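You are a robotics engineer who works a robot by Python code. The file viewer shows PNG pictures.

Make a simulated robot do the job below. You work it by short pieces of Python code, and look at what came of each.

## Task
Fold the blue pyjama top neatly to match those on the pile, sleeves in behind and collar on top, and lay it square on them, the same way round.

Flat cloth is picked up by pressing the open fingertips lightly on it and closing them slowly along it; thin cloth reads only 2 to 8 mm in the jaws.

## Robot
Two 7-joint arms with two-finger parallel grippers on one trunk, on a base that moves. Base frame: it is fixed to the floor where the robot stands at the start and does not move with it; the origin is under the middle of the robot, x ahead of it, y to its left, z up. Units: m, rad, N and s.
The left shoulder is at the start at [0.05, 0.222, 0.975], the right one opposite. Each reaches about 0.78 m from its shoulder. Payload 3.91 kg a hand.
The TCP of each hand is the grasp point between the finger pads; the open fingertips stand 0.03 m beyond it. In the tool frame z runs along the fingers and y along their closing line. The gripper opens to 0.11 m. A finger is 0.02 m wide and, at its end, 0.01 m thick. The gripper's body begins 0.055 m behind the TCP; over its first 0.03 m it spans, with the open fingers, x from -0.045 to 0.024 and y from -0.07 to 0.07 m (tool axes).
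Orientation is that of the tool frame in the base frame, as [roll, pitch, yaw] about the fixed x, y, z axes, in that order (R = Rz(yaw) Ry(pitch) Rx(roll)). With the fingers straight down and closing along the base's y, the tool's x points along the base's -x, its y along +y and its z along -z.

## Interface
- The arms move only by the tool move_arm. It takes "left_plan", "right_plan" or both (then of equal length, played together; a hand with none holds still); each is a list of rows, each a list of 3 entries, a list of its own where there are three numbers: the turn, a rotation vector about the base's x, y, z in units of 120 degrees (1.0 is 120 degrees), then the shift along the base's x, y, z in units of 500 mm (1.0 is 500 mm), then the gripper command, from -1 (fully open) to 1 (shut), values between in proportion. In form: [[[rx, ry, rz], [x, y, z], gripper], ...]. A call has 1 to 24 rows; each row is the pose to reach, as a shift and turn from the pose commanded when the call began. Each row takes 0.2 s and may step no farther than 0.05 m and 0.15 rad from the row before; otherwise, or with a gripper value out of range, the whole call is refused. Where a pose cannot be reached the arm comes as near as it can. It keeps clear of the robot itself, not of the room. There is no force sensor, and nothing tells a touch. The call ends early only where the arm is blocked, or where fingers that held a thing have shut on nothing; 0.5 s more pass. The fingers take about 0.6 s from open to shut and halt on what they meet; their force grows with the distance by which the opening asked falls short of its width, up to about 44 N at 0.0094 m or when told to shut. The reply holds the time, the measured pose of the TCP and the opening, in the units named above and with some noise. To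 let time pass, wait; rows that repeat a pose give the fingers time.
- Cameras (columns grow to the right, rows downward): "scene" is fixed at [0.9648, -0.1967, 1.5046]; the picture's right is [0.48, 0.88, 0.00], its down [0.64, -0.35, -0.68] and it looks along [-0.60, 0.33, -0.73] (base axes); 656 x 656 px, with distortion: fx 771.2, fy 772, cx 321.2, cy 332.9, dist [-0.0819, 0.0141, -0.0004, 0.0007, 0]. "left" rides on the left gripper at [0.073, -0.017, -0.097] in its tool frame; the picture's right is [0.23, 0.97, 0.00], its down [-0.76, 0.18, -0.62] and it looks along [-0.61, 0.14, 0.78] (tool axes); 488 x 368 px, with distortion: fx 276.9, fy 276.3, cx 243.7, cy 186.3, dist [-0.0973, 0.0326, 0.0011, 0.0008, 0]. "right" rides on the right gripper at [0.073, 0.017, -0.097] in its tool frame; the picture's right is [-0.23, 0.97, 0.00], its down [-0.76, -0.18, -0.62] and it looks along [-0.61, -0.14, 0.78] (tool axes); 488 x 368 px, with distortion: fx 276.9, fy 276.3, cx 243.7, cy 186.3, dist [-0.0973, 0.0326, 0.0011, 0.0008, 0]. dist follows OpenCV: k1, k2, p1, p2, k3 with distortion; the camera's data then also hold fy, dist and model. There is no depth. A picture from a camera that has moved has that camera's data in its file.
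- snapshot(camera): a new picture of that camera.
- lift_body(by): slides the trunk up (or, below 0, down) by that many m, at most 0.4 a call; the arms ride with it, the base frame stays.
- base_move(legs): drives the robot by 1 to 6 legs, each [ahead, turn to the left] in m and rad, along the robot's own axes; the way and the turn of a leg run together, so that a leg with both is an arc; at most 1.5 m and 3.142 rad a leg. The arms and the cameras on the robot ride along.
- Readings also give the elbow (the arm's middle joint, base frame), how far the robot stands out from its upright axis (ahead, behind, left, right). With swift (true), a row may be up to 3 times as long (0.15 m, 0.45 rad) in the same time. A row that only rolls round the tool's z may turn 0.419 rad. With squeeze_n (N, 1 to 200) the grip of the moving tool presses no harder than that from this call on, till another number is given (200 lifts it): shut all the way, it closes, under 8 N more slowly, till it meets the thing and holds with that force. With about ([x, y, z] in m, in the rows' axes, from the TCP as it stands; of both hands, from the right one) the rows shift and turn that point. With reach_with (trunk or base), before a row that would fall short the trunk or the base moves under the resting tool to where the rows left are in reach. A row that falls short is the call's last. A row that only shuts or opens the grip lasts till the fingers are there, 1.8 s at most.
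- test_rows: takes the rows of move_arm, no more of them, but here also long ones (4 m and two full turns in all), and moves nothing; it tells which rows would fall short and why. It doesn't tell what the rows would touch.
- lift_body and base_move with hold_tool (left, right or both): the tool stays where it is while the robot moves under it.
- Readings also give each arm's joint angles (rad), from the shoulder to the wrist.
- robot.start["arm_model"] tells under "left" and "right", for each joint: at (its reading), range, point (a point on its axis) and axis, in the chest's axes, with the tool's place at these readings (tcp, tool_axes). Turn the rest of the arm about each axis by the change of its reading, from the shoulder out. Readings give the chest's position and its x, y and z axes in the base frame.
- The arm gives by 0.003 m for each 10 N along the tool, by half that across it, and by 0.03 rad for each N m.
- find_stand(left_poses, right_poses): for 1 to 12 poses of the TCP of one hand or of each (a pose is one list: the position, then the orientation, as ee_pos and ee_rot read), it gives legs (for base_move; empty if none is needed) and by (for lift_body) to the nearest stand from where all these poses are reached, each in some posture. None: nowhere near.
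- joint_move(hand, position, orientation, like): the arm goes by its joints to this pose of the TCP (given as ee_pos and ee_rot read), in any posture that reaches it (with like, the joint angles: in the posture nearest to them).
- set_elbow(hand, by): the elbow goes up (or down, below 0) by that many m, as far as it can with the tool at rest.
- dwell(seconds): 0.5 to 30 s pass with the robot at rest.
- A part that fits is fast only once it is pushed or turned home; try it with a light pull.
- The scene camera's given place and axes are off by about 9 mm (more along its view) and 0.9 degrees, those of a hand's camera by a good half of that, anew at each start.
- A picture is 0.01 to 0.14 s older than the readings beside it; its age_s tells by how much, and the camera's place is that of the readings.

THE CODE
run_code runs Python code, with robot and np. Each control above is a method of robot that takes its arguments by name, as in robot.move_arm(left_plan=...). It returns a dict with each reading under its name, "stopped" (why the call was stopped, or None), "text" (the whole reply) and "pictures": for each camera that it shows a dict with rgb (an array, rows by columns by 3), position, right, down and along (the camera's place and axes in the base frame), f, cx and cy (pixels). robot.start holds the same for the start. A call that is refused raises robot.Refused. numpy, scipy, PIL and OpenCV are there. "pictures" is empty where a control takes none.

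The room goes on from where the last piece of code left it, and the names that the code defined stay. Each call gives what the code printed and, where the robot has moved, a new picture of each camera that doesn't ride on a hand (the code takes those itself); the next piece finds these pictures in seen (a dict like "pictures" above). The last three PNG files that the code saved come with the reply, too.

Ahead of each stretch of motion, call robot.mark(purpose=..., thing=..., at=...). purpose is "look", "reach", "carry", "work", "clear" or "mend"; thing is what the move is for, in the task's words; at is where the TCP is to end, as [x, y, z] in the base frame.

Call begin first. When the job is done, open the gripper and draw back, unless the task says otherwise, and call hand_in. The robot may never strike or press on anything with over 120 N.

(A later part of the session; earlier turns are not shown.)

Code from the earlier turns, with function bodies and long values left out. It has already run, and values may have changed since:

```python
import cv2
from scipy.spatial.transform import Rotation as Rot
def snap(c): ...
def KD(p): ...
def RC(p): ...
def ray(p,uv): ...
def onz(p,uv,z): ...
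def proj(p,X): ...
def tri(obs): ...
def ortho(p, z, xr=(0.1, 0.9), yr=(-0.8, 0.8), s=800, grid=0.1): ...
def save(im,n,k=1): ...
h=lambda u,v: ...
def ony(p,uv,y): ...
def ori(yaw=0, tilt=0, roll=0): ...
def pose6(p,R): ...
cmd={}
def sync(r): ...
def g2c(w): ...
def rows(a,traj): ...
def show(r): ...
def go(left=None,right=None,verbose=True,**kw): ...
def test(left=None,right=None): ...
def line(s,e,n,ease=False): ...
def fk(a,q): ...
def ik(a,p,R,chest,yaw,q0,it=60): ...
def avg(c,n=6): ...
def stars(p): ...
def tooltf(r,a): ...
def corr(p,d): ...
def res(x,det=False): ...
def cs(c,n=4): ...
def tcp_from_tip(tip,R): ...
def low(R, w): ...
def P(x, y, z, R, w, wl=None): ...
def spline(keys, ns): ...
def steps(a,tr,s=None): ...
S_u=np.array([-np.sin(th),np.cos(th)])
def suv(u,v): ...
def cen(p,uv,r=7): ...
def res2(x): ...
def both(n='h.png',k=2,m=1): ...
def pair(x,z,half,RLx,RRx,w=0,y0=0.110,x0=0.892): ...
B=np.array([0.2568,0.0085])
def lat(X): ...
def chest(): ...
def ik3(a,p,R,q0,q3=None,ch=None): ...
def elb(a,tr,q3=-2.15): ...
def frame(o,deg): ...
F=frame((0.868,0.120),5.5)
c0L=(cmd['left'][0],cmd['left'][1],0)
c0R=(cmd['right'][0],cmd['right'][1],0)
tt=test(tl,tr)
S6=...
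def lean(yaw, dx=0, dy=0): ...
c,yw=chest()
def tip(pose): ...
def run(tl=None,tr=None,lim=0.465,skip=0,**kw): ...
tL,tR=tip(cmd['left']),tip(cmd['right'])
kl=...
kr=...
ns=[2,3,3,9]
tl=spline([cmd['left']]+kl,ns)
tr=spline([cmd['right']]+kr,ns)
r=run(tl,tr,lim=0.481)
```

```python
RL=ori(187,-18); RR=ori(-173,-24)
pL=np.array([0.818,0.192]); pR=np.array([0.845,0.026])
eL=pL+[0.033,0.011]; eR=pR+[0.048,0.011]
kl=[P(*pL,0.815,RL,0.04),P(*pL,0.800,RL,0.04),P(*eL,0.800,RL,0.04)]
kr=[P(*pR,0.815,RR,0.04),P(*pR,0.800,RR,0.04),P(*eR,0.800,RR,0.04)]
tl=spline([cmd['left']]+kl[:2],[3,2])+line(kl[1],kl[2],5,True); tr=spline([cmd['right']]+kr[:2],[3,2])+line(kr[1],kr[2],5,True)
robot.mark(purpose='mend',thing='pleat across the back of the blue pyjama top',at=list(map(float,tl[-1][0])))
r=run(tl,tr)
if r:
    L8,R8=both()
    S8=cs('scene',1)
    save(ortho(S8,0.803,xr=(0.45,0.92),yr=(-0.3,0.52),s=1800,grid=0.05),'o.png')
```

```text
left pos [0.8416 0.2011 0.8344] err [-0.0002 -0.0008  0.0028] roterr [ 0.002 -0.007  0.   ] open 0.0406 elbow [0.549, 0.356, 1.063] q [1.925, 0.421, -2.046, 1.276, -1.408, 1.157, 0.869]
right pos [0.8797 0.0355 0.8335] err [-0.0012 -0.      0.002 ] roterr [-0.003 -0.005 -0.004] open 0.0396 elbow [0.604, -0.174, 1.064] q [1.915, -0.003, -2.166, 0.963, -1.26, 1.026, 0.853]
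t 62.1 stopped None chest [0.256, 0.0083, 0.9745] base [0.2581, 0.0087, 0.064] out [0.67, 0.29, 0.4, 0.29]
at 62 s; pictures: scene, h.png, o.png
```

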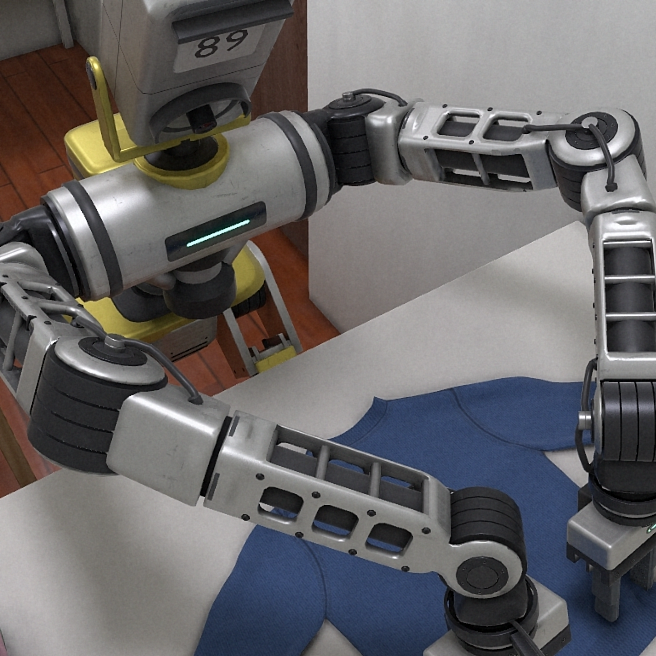

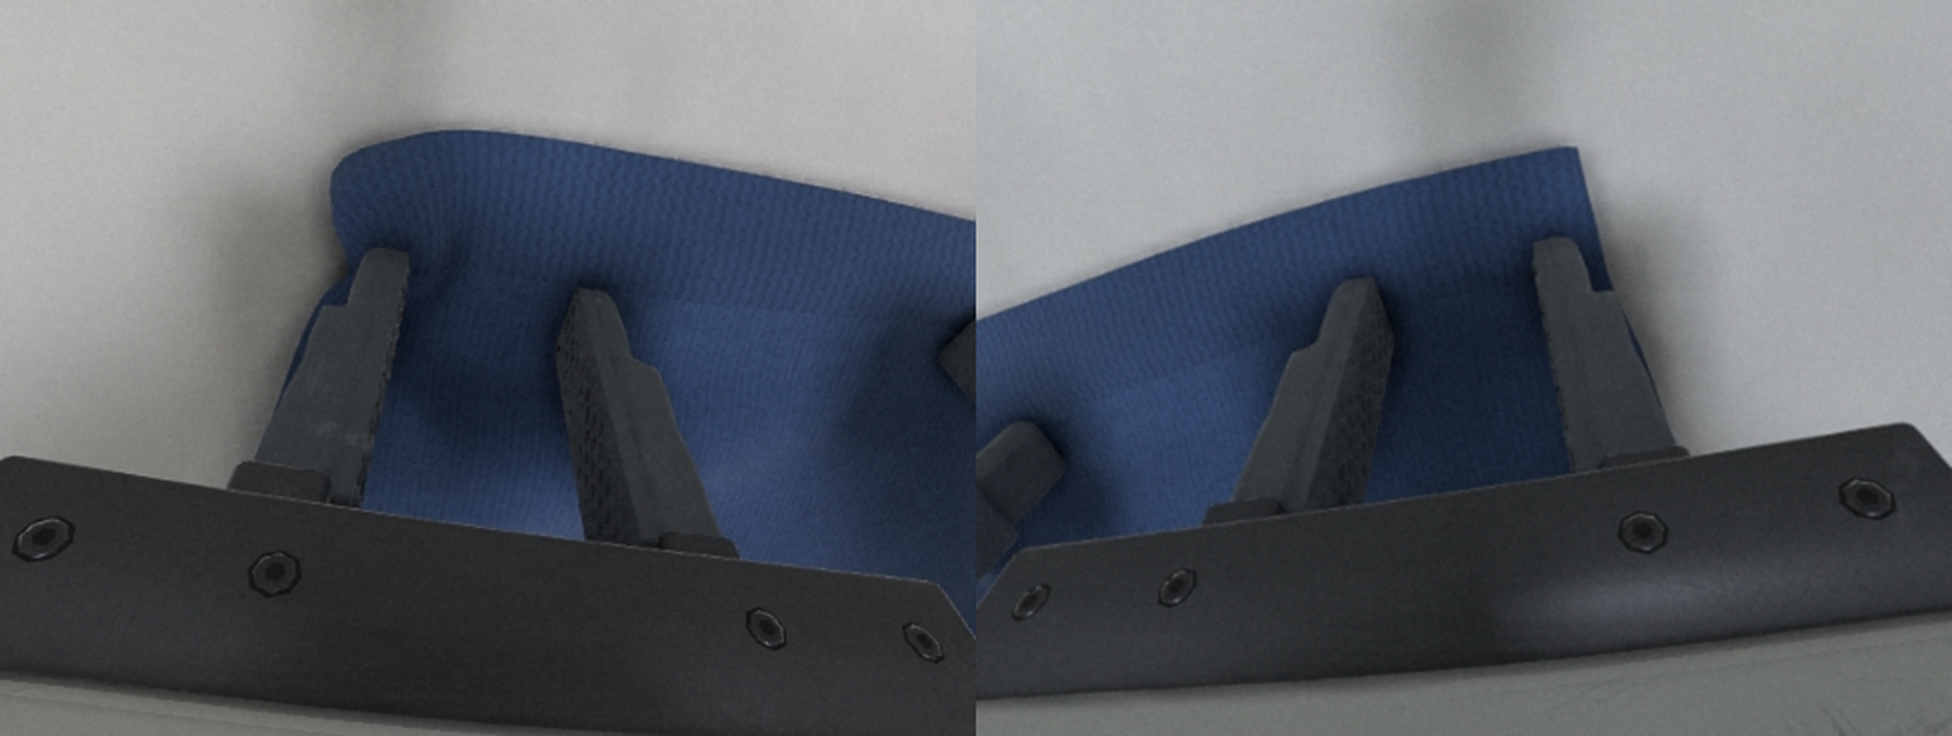

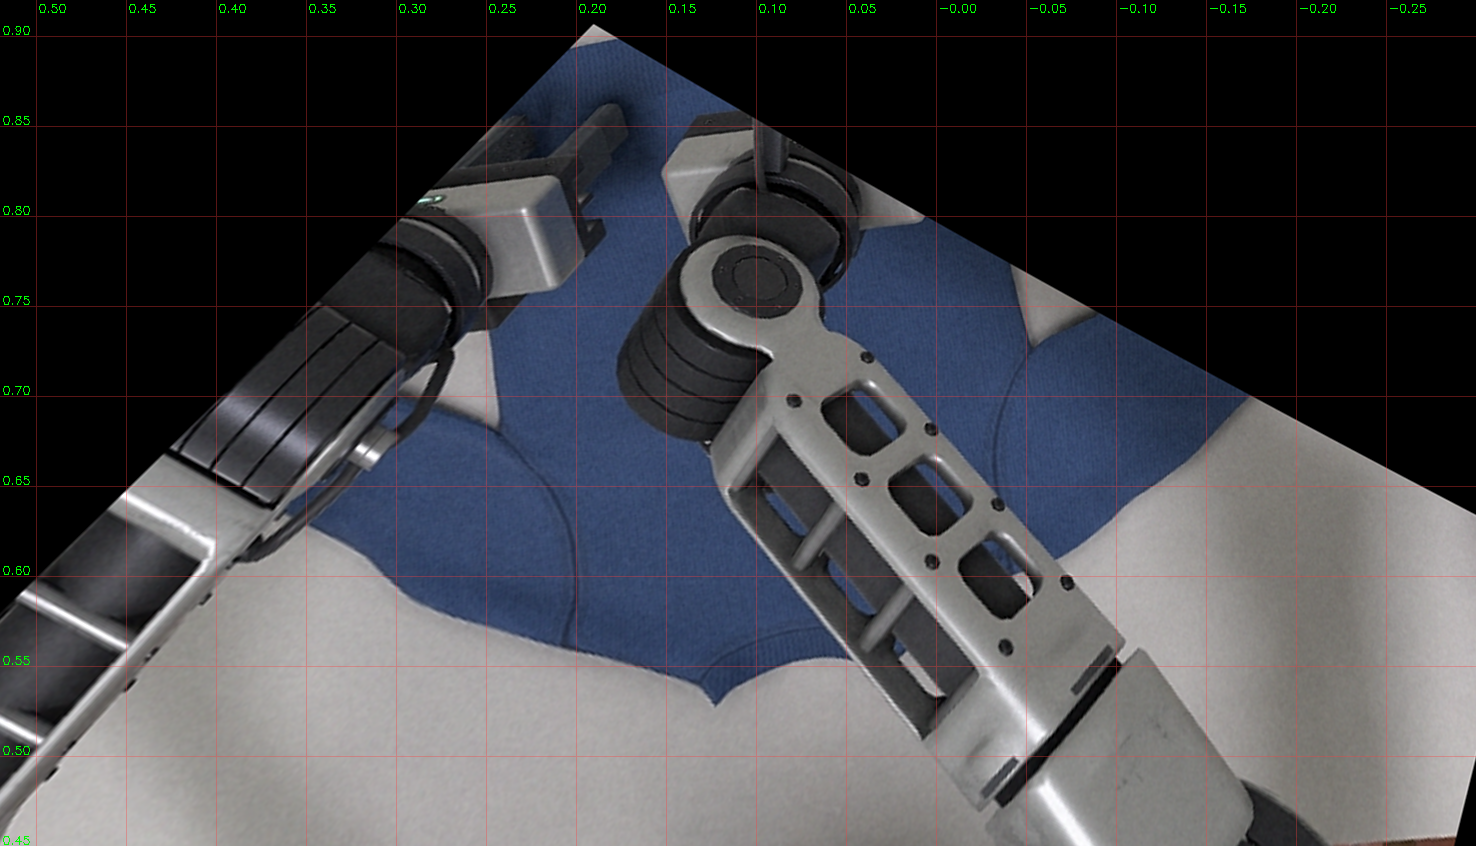

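```python
AX=8.7
F=frame((0.911,0.127),AX)
def toUV(X,o=(0.911,0.127),deg=None):
    a=np.radians(AX if deg is None else deg); d=np.atleast_2d(X)[:,:2]-np.array(o)
    return np.c_[d@[-np.sin(a),np.cos(a)],d@[-np.cos(a),-np.sin(a)]]
def orthoF(p,z,Fr=None,ur=(-0.42,0.42),vr=(-0.05,0.43),s=1800,grid=0.05,lines=(-0.084,0.084)):
    Fr=Fr or F
    vs=np.arange(vr[0],vr[1],1/s); us=np.arange(ur[1],ur[0],-1/s)
    U,Vv=np.meshgrid(us,vs); XY=Fr(U.ravel()[:,None],Vv.ravel()[:,None])
    uv=proj(p,np.c_[XY,np.full(len(XY),z)]).astype(np.float32)
    im=cv2.remap(np.ascontiguousarray(p['rgb']),uv[:,0].reshape(U.shape),uv[:,1].reshape(U.shape),cv2.INTER_CUBIC)
    im=(255*(im/255.)**0.8).astype(np.uint8)
    ov=im.copy()
    gv=np.arange(np.ceil(vr[0]/grid)*grid,vr[1],grid); gu=np.arange(np.ceil(ur[0]/grid)*grid,ur[1],grid)
    for v in gv: k=int(round((v-vr[0])*s)); cv2.line(ov,(0,k),(im.shape[1],k),(255,60,60),1)
    for u in gu: k=int(round((ur[1]-u)*s)); cv2.line(ov,(k,0),(k,im.shape[0]),(255,60,60),1)
    for u in lines: k=int(round((ur[1]-u)*s)); cv2.line(ov,(k,0),(k,im.shape[0]),(255,255,0),2)
    im=cv2.addWeighted(im,0.7,ov,0.3,0)
    for v in gv: cv2.putText(im,f'{v:.2f}',(2,int((v-vr[0])*s)-2),0,0.4,(0,255,0),1)
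    for u in gu: cv2.putText(im,f'{u:.2f}',(int((ur[1]-u)*s)+2,12),0,0.4,(0,255,0),1)
    return im
tL,tR=tip(cmd['left']),tip(cmd['right'])
kl=[P(tL[0],tL[1]+0.003,0.84,ori(187,-15),0.04),P(*F(0.245,0.205),0.89,ori(189,14),0.044)]
kr=[P(tR[0],tR[1]-0.003,0.84,ori(-173,-21),0.04),P(*F(-0.26,0.20),0.92,ori(-171,0),0.044)]
tl=spline([cmd['left']]+kl,[2,8]); tr=spline([cmd['right']]+kr,[2,8])
print(elb('left',tl,-2.15))
robot.mark(purpose='reach',thing='sleeves of the blue pyjama top',at=list(map(float,tl[-1][0])))
r=run(tl,tr)
if r:
    L9,R9=both()
    S9=cs('scene',1)
    save(orthoF(S9,0.803),'o.png')
    save(np.hstack([orthoF(L9,0.803,ur=(0.0,0.42)),orthoF(R9,0.803,ur=(-0.42,0.0))]),'o2.png')
```

```text
[0.313 0.309 0.304 0.305 0.313 0.328 0.348 0.372 0.399 0.427]
left pos [0.6787 0.3399 0.9202] err [ 0.0002  0.0006 -0.0013] roterr [-0.003 -0.002 -0.001] open 0.0434 elbow [0.457, 0.458, 1.0819] q [2.15, 0.855, -2.016, 1.452, -1.061, 1.819, 0.635]
right pos [ 0.753  -0.1598  0.9487] err [ 0.0004  0.0005 -0.0013] roterr [ 0.    -0.003 -0.003] open 0.0427 elbow [0.535, -0.35, 1.129] q [2.255, 0.6, -2.075, 1.457, -1.019, 1.566, 0.625]
t 64.7 stopped None chest [0.257, 0.0086, 0.9749] base [0.2581, 0.0088, 0.064] out [0.58, 0.29, 0.5, 0.45]
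at 65 s; pictures: scene, h.png, o.png, o2.png
```

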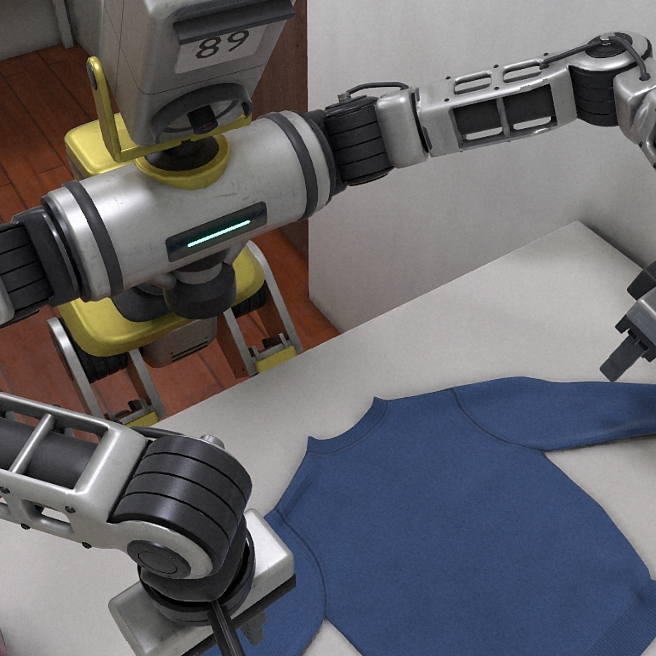

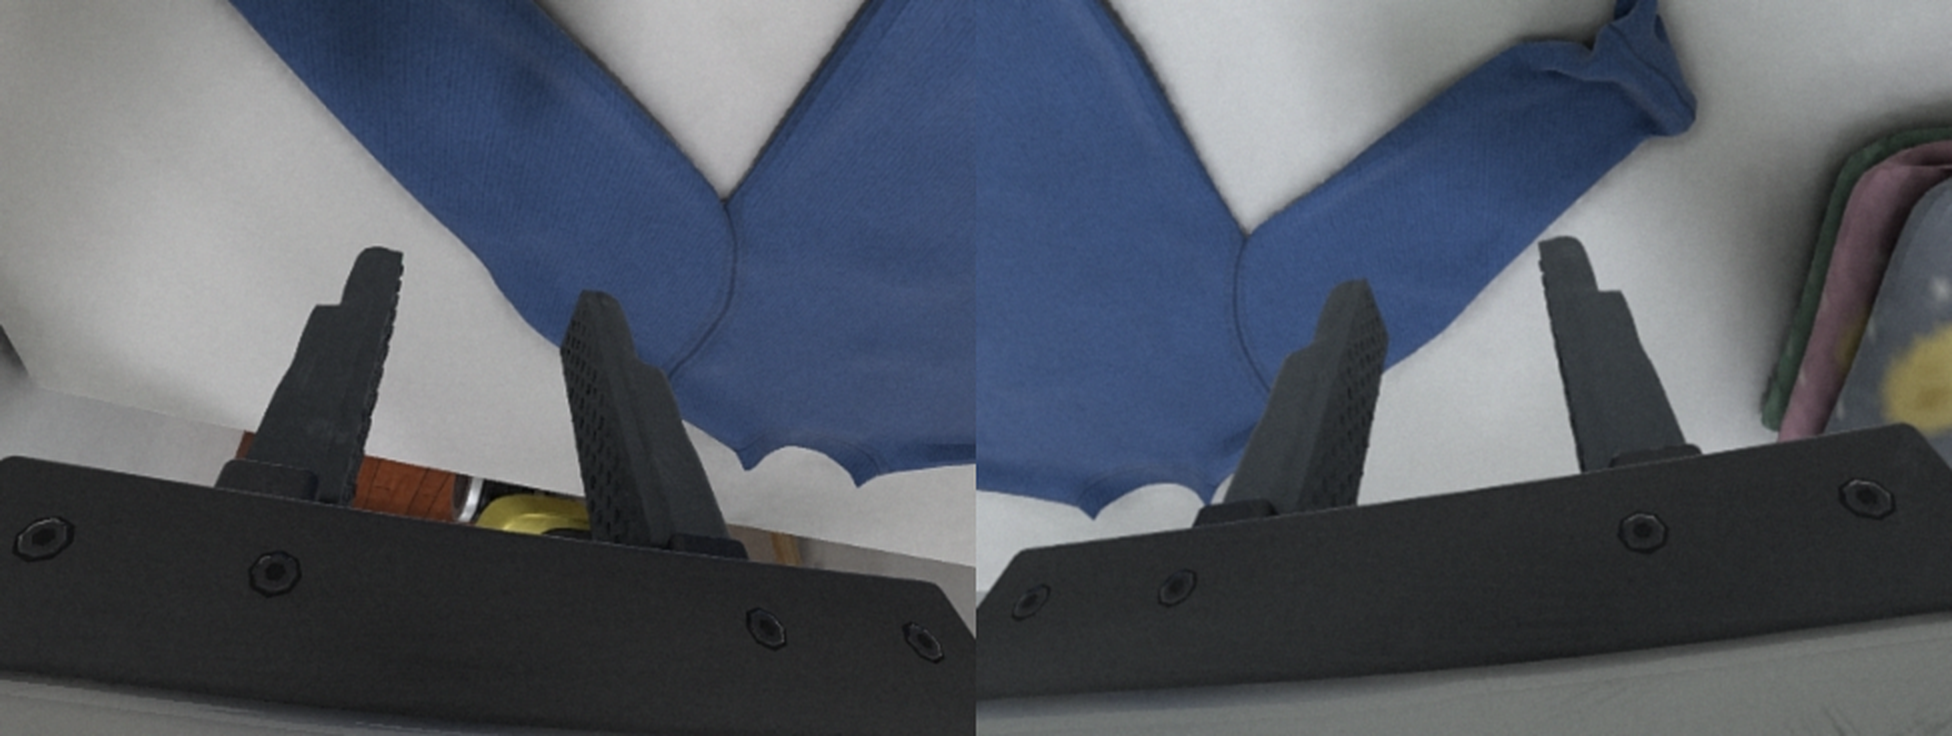

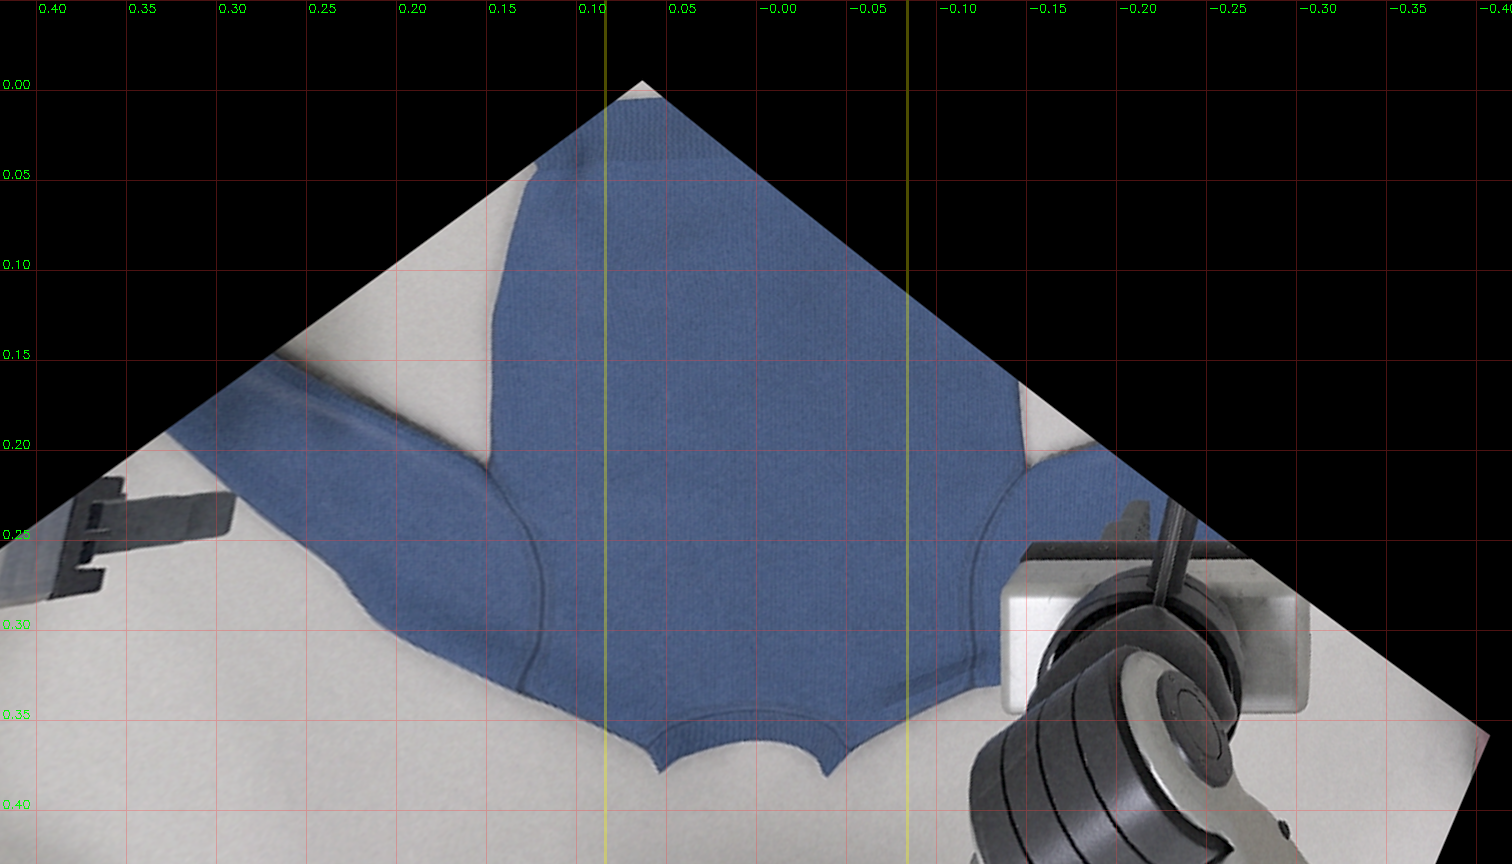

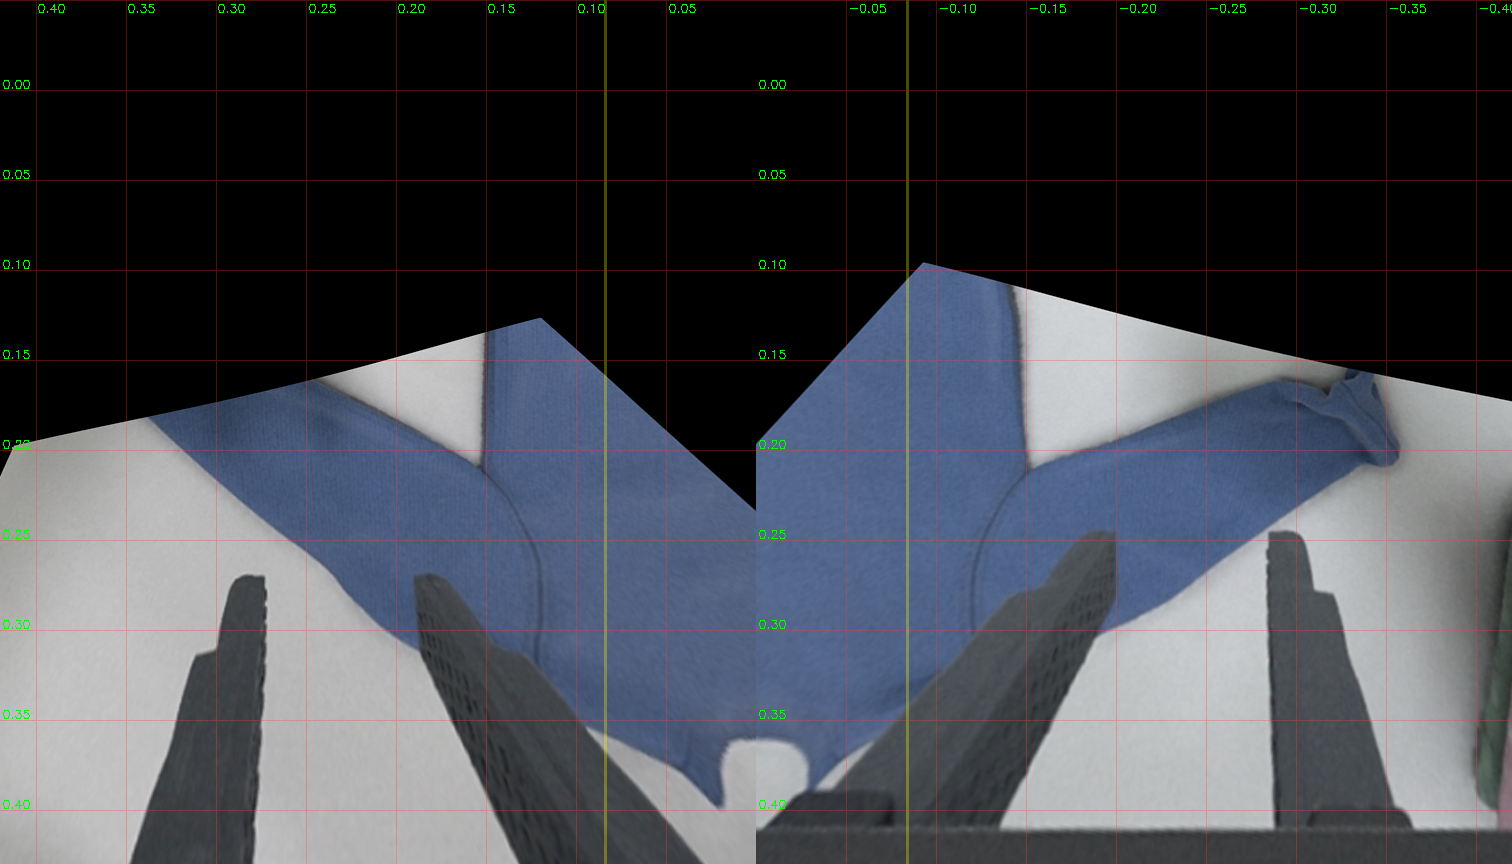

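```python
RL=ori(188.7,12)
a=P(*F(0.244,0.215),0.815,RL,0.044); d=P(*F(0.244,0.215),0.7990,RL,0.044); c_=P(*F(0.2235,0.215),0.7993,RL,0.0)
tl=spline([cmd['left'],a,d],[3,2])+[d]+line(d,c_,7)
robot.mark(purpose='reach',thing='left-hand sleeve of the blue pyjama top',at=list(map(float,tl[-1][0])))
r=run(tl,None,lim=0.466)
if r:
    _=both()
```

```text
left pos [0.6715 0.3169 0.8329] err [0.0007 0.0005 0.0022] roterr [ 0.005 -0.008  0.001] open 0.0034 elbow [0.4611, 0.465, 1.056] q [2.035, 0.888, -2.079, 1.641, -1.159, 1.573, 0.735]
right pos [ 0.7521 -0.1601  0.9491] err [-0.0005  0.0002 -0.0009] roterr [ 0.001 -0.003 -0.005] open 0.0427 elbow [0.535, -0.35, 1.129] q [2.257, 0.6, -2.075, 1.457, -1.019, 1.567, 0.627]
t 67.6 stopped None chest [0.2565, 0.0084, 0.9749] base [0.2581, 0.0088, 0.064] out [0.58, 0.29, 0.51, 0.45]
at 68 s; pictures: scene, h.png
```

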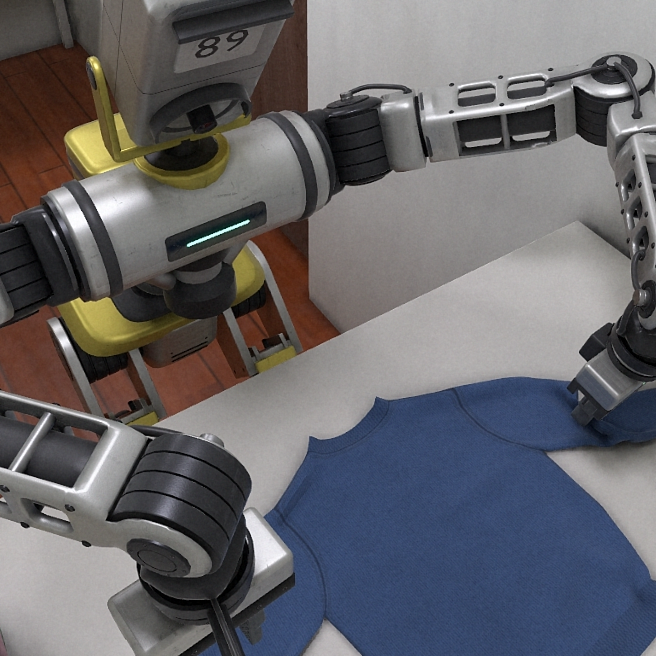

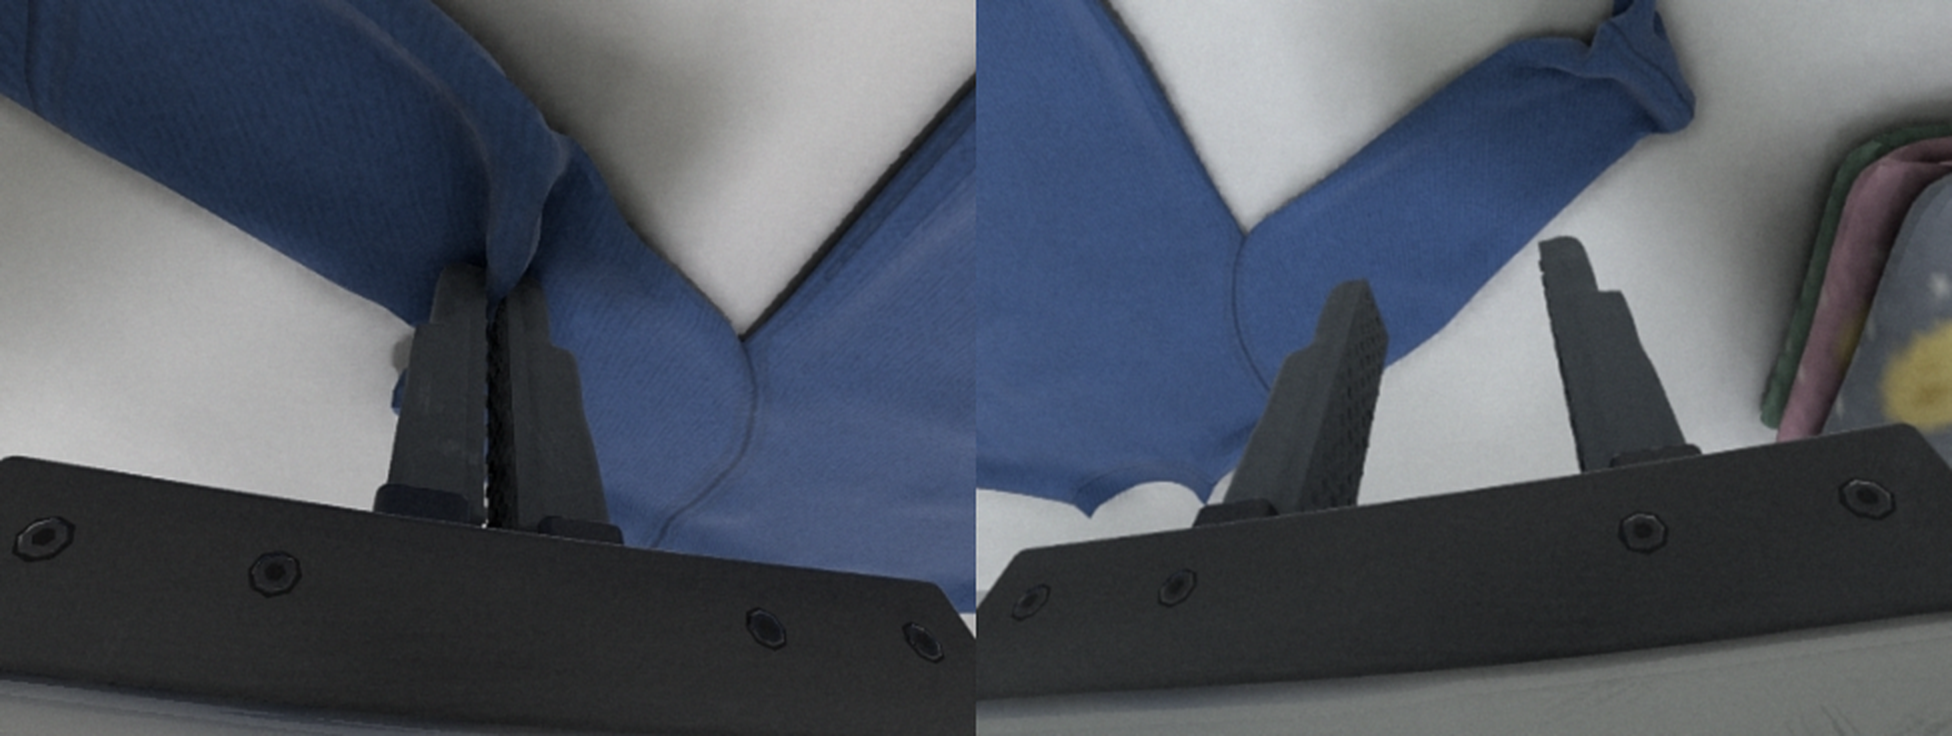

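```python
kl=[P(*F(0.205,0.215),0.85,ori(188.7,10),0),P(*F(0.155,0.215),0.902,ori(188.7,6),0),P(*F(0.09,0.215),0.922,ori(188.7,2),0),P(*F(0.025,0.215),0.897,ori(188.7,0),0),P(*F(-0.02,0.215),0.853,ori(188.7,0),0),P(*F(-0.043,0.215),0.820,ori(188.7,0),0)]
tl=spline([cmd['left']]+kl,[3,3,3,3,3,3])
robot.mark(purpose='work',thing='fold the left-hand side and sleeve of the blue pyjama top in',at=list(map(float,tl[-1][0])))
r=run(tl,None,lim=0.466)
def look(z=0.806,ur=(-0.25,0.25),s=2000):
    global Lc,Rc_,Sc
    Lc,Rc_=both(); Sc=cs('scene',1)
    save(np.hstack([orthoF(p,z,ur=ur,vr=(-0.04,0.41),s=s) for p in (Sc,)]),'o.png')
    save(np.hstack([orthoF(p,z,ur=ur,vr=(-0.04,0.41),s=s*0.8) for p in (Lc,Rc_)]),'o2.png')
if r: look()
```

```text
left pos [0.7052 0.0512 0.8489] err [ 0.0002 -0.0008 -0.0011] roterr [ 0.001  0.002 -0.002] open 0.0034 elbow [0.559, 0.293, 1.094] q [2.016, 0.202, -1.953, 1.496, -1.103, 1.347, 1.239]
right pos [ 0.7524 -0.1598  0.949 ] err [-0.0002  0.0005 -0.001 ] roterr [-0.001 -0.003 -0.005] open 0.0427 elbow [0.535, -0.35, 1.129] q [2.257, 0.6, -2.075, 1.457, -1.019, 1.569, 0.625]
t 71.7 stopped None chest [0.2569, 0.0086, 0.9742] base [0.2581, 0.0087, 0.064] out [0.58, 0.29, 0.33, 0.45]
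at 72 s; pictures: scene, h.png, o.png, o2.png
```

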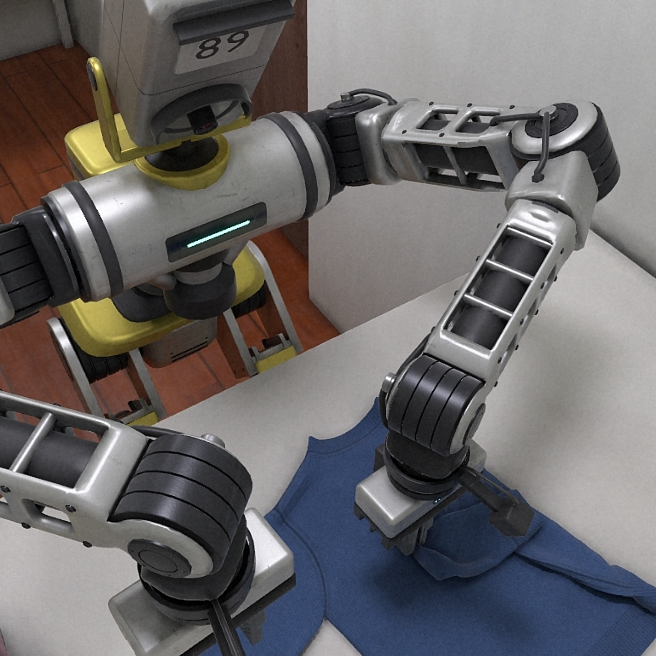

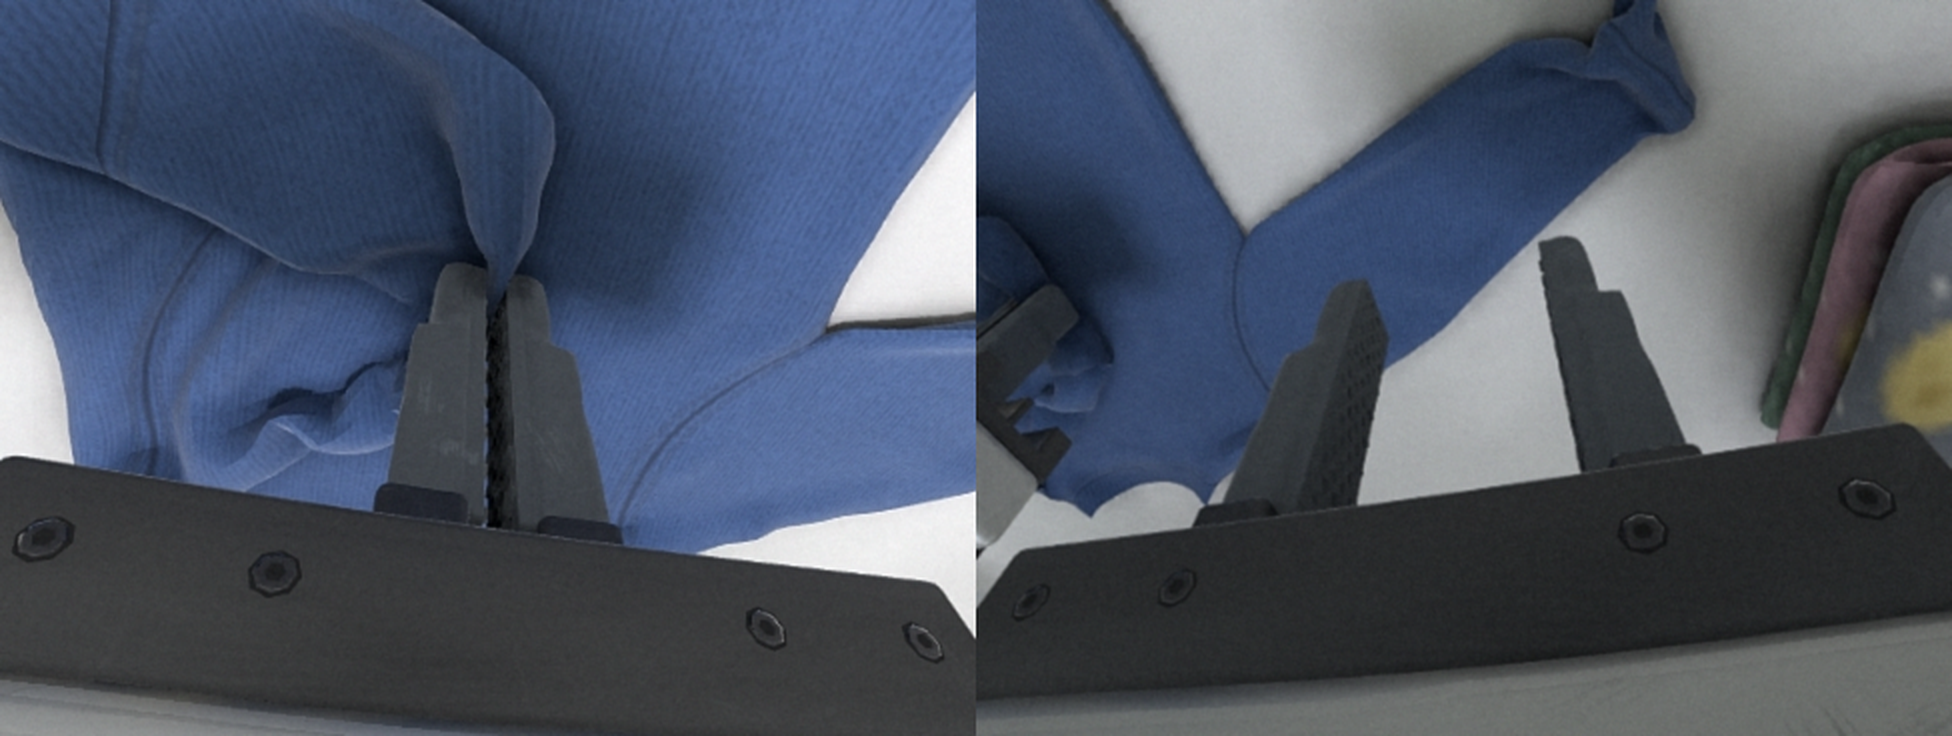

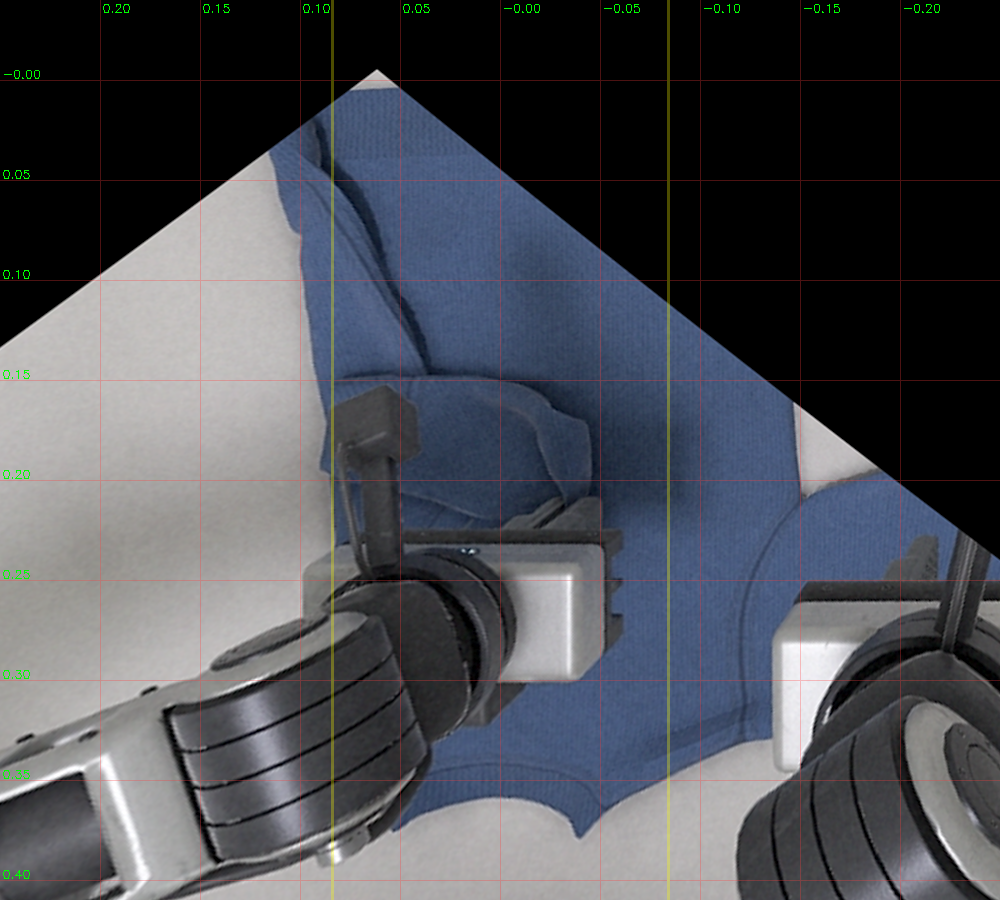

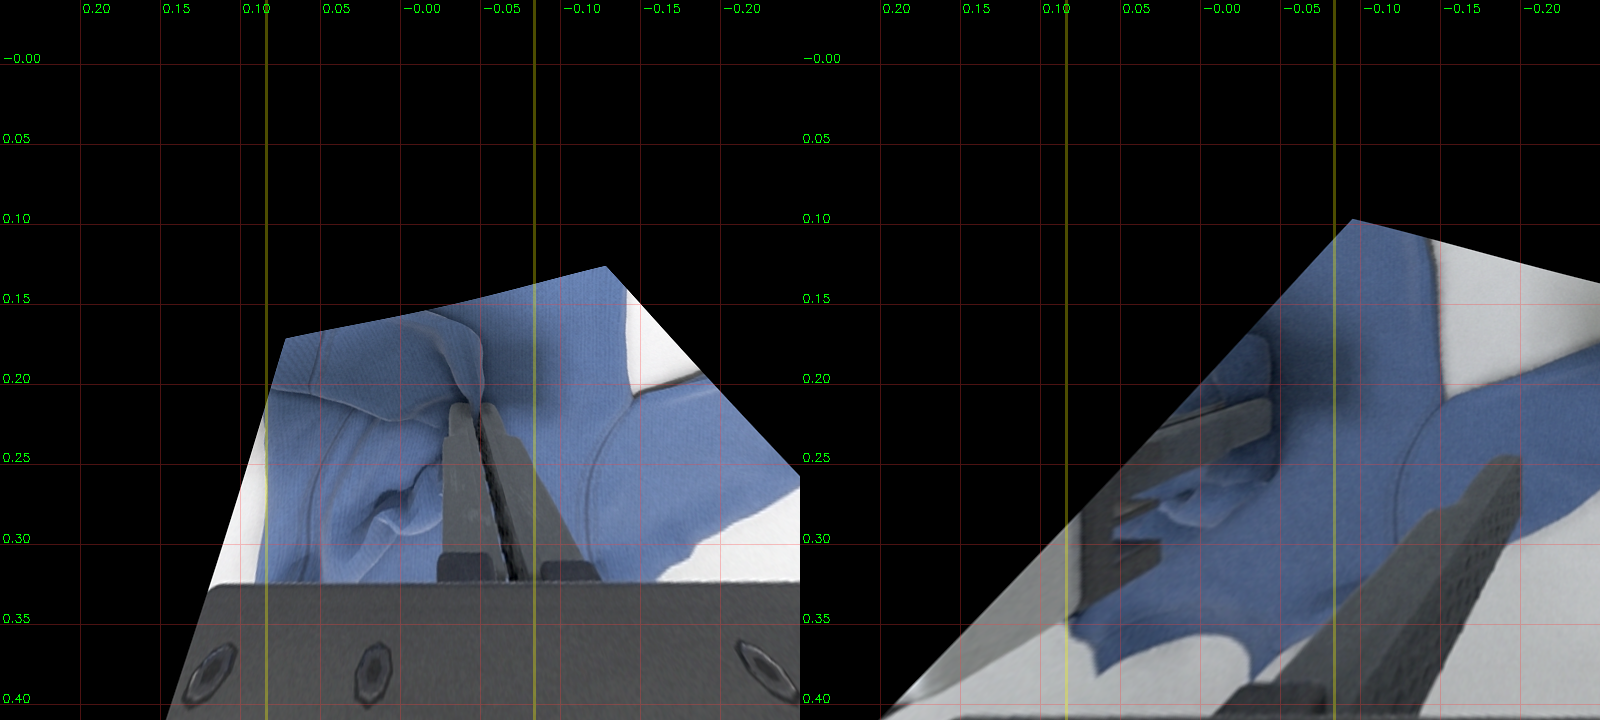

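```python
R_=ori(188.7,0)
kl=[P(*F(-0.049,0.216),0.812,R_,0),P(*F(-0.061,0.216),0.812,R_,0.026),P(*F(-0.070,0.216),0.845,R_,0.03),P(*F(0.02,0.11),0.90,ori(188.7,-8),0.036),P(*F(0.095,0.035),0.885,ori(188.7,-18),0.04)]
tl=spline([cmd['left']]+kl,[2,3,2,5,4])
robot.mark(purpose='reach',thing='left-hand hem corner of the blue pyjama top',at=list(map(float,tl[-1][0])))
r=run(tl,None)
if r: look()
```

```text
left pos [0.8537 0.2142 0.9155] err [ 0.0008 -0.     -0.0011] roterr [ 0.002 -0.002  0.001] open 0.0384 elbow [0.543, 0.344, 1.092] q [2.03, 0.382, -2.002, 1.112, -1.299, 1.318, 0.749]
right pos [ 0.7524 -0.16    0.9489] err [-0.0002  0.0003 -0.0011] roterr [-0.001 -0.003 -0.005] open 0.0427 elbow [0.535, -0.35, 1.129] q [2.257, 0.6, -2.075, 1.457, -1.019, 1.569, 0.625]
t 75.6 stopped None chest [0.2569, 0.0086, 0.9742] base [0.2581, 0.0087, 0.064] out [0.67, 0.29, 0.39, 0.45]
at 76 s; pictures: scene, h.png, o.png, o2.png
```

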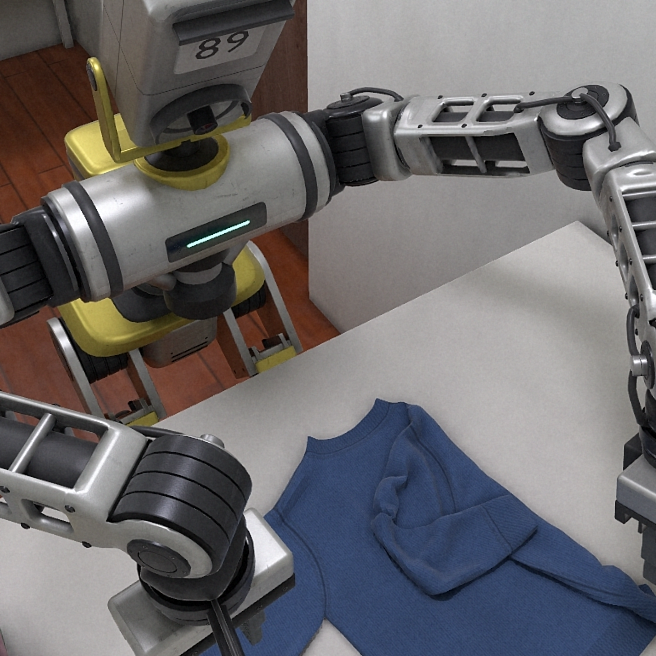

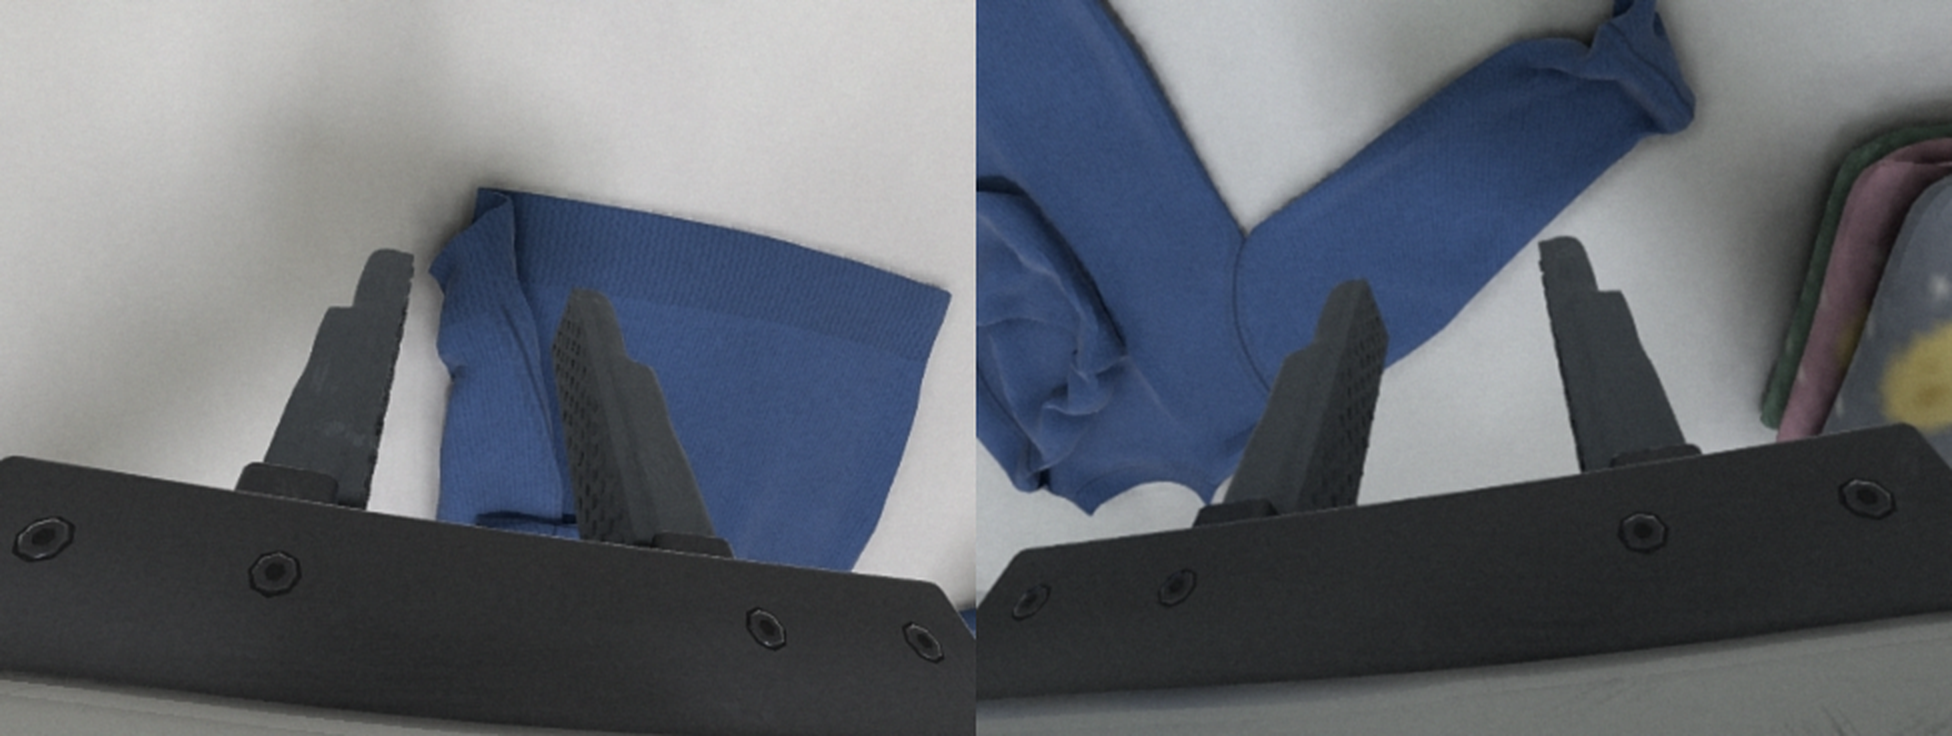

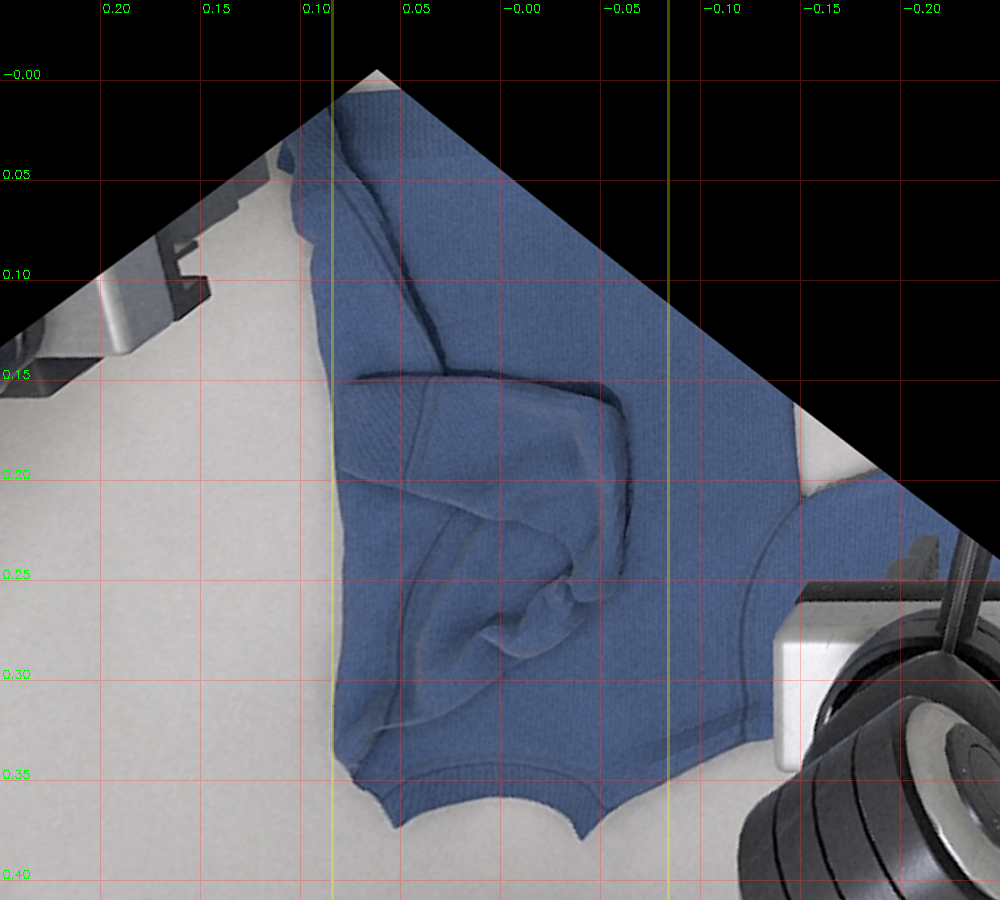

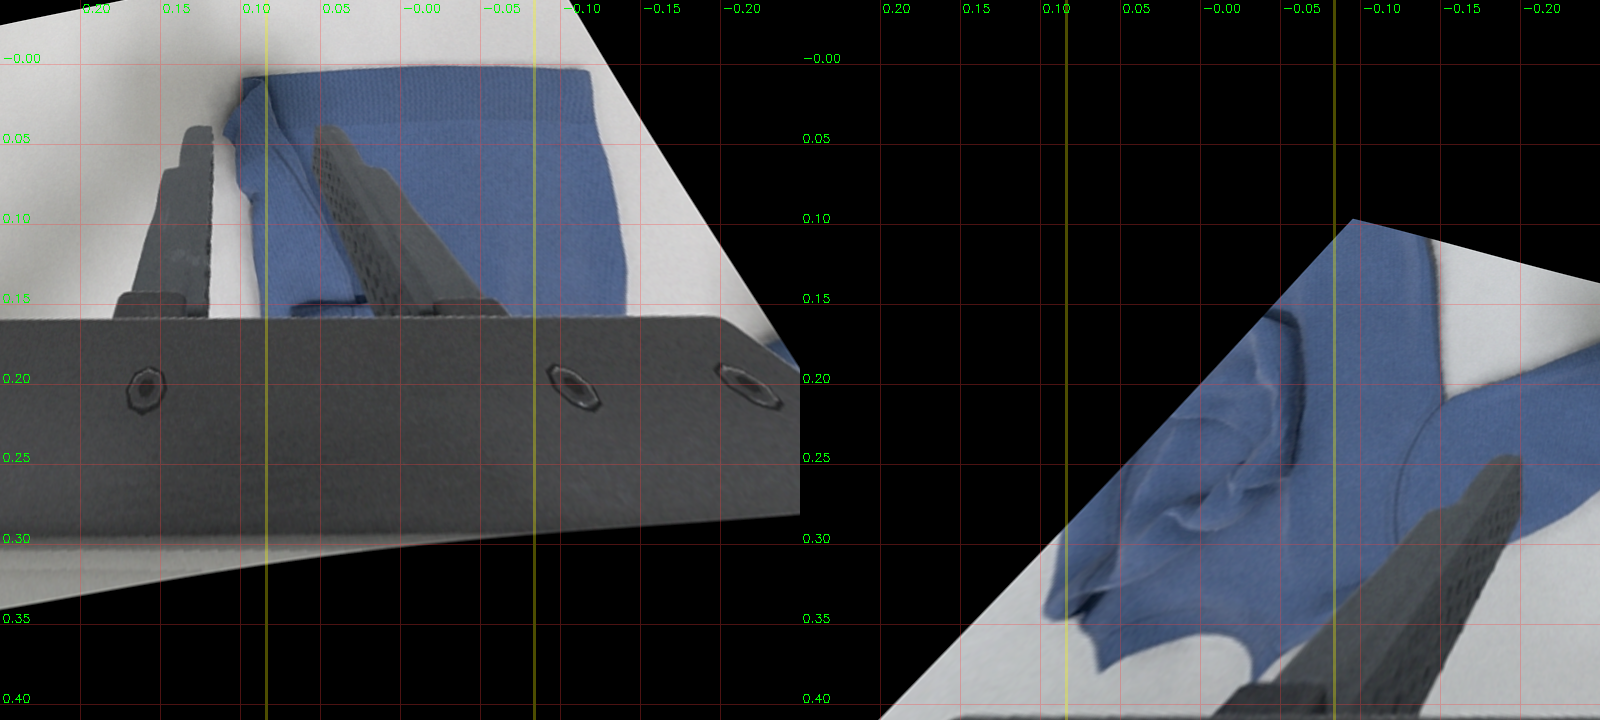

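```python
Lz=cs('left',3); Sz=cs('scene',2)
def gam(im,g=0.7): return (255*(im/255.)**g).astype(np.uint8)
save(gam(Lz['rgb'][80:270,190:330]),'a.png',6)
save(gam(Sz['rgb'][480:656,480:656]),'b.png',6)
print(toUV(tri([(Lz,h(430,271)),(Sz,(641,584))])[0]),tri([(Lz,h(430,271)),(Sz,(641,584))]))
print(toUV(tri([(Lz,h(440,350)),(Sz,(614,566))])[0]),tri([(Lz,h(440,350)),(Sz,(614,566))]))
```

```text
[[0.1106 0.0455]] (array([0.8493, 0.2294, 0.8011]), [array([-0.4,  1. ]), array([0.6, 0.8])])
[[0.1005 0.0743]] (array([0.8224, 0.2151, 0.8085]), [array([ 0.1, -0.1]), array([-0. , -0.1])])
at 76 s; pictures: a.png, b.png
```

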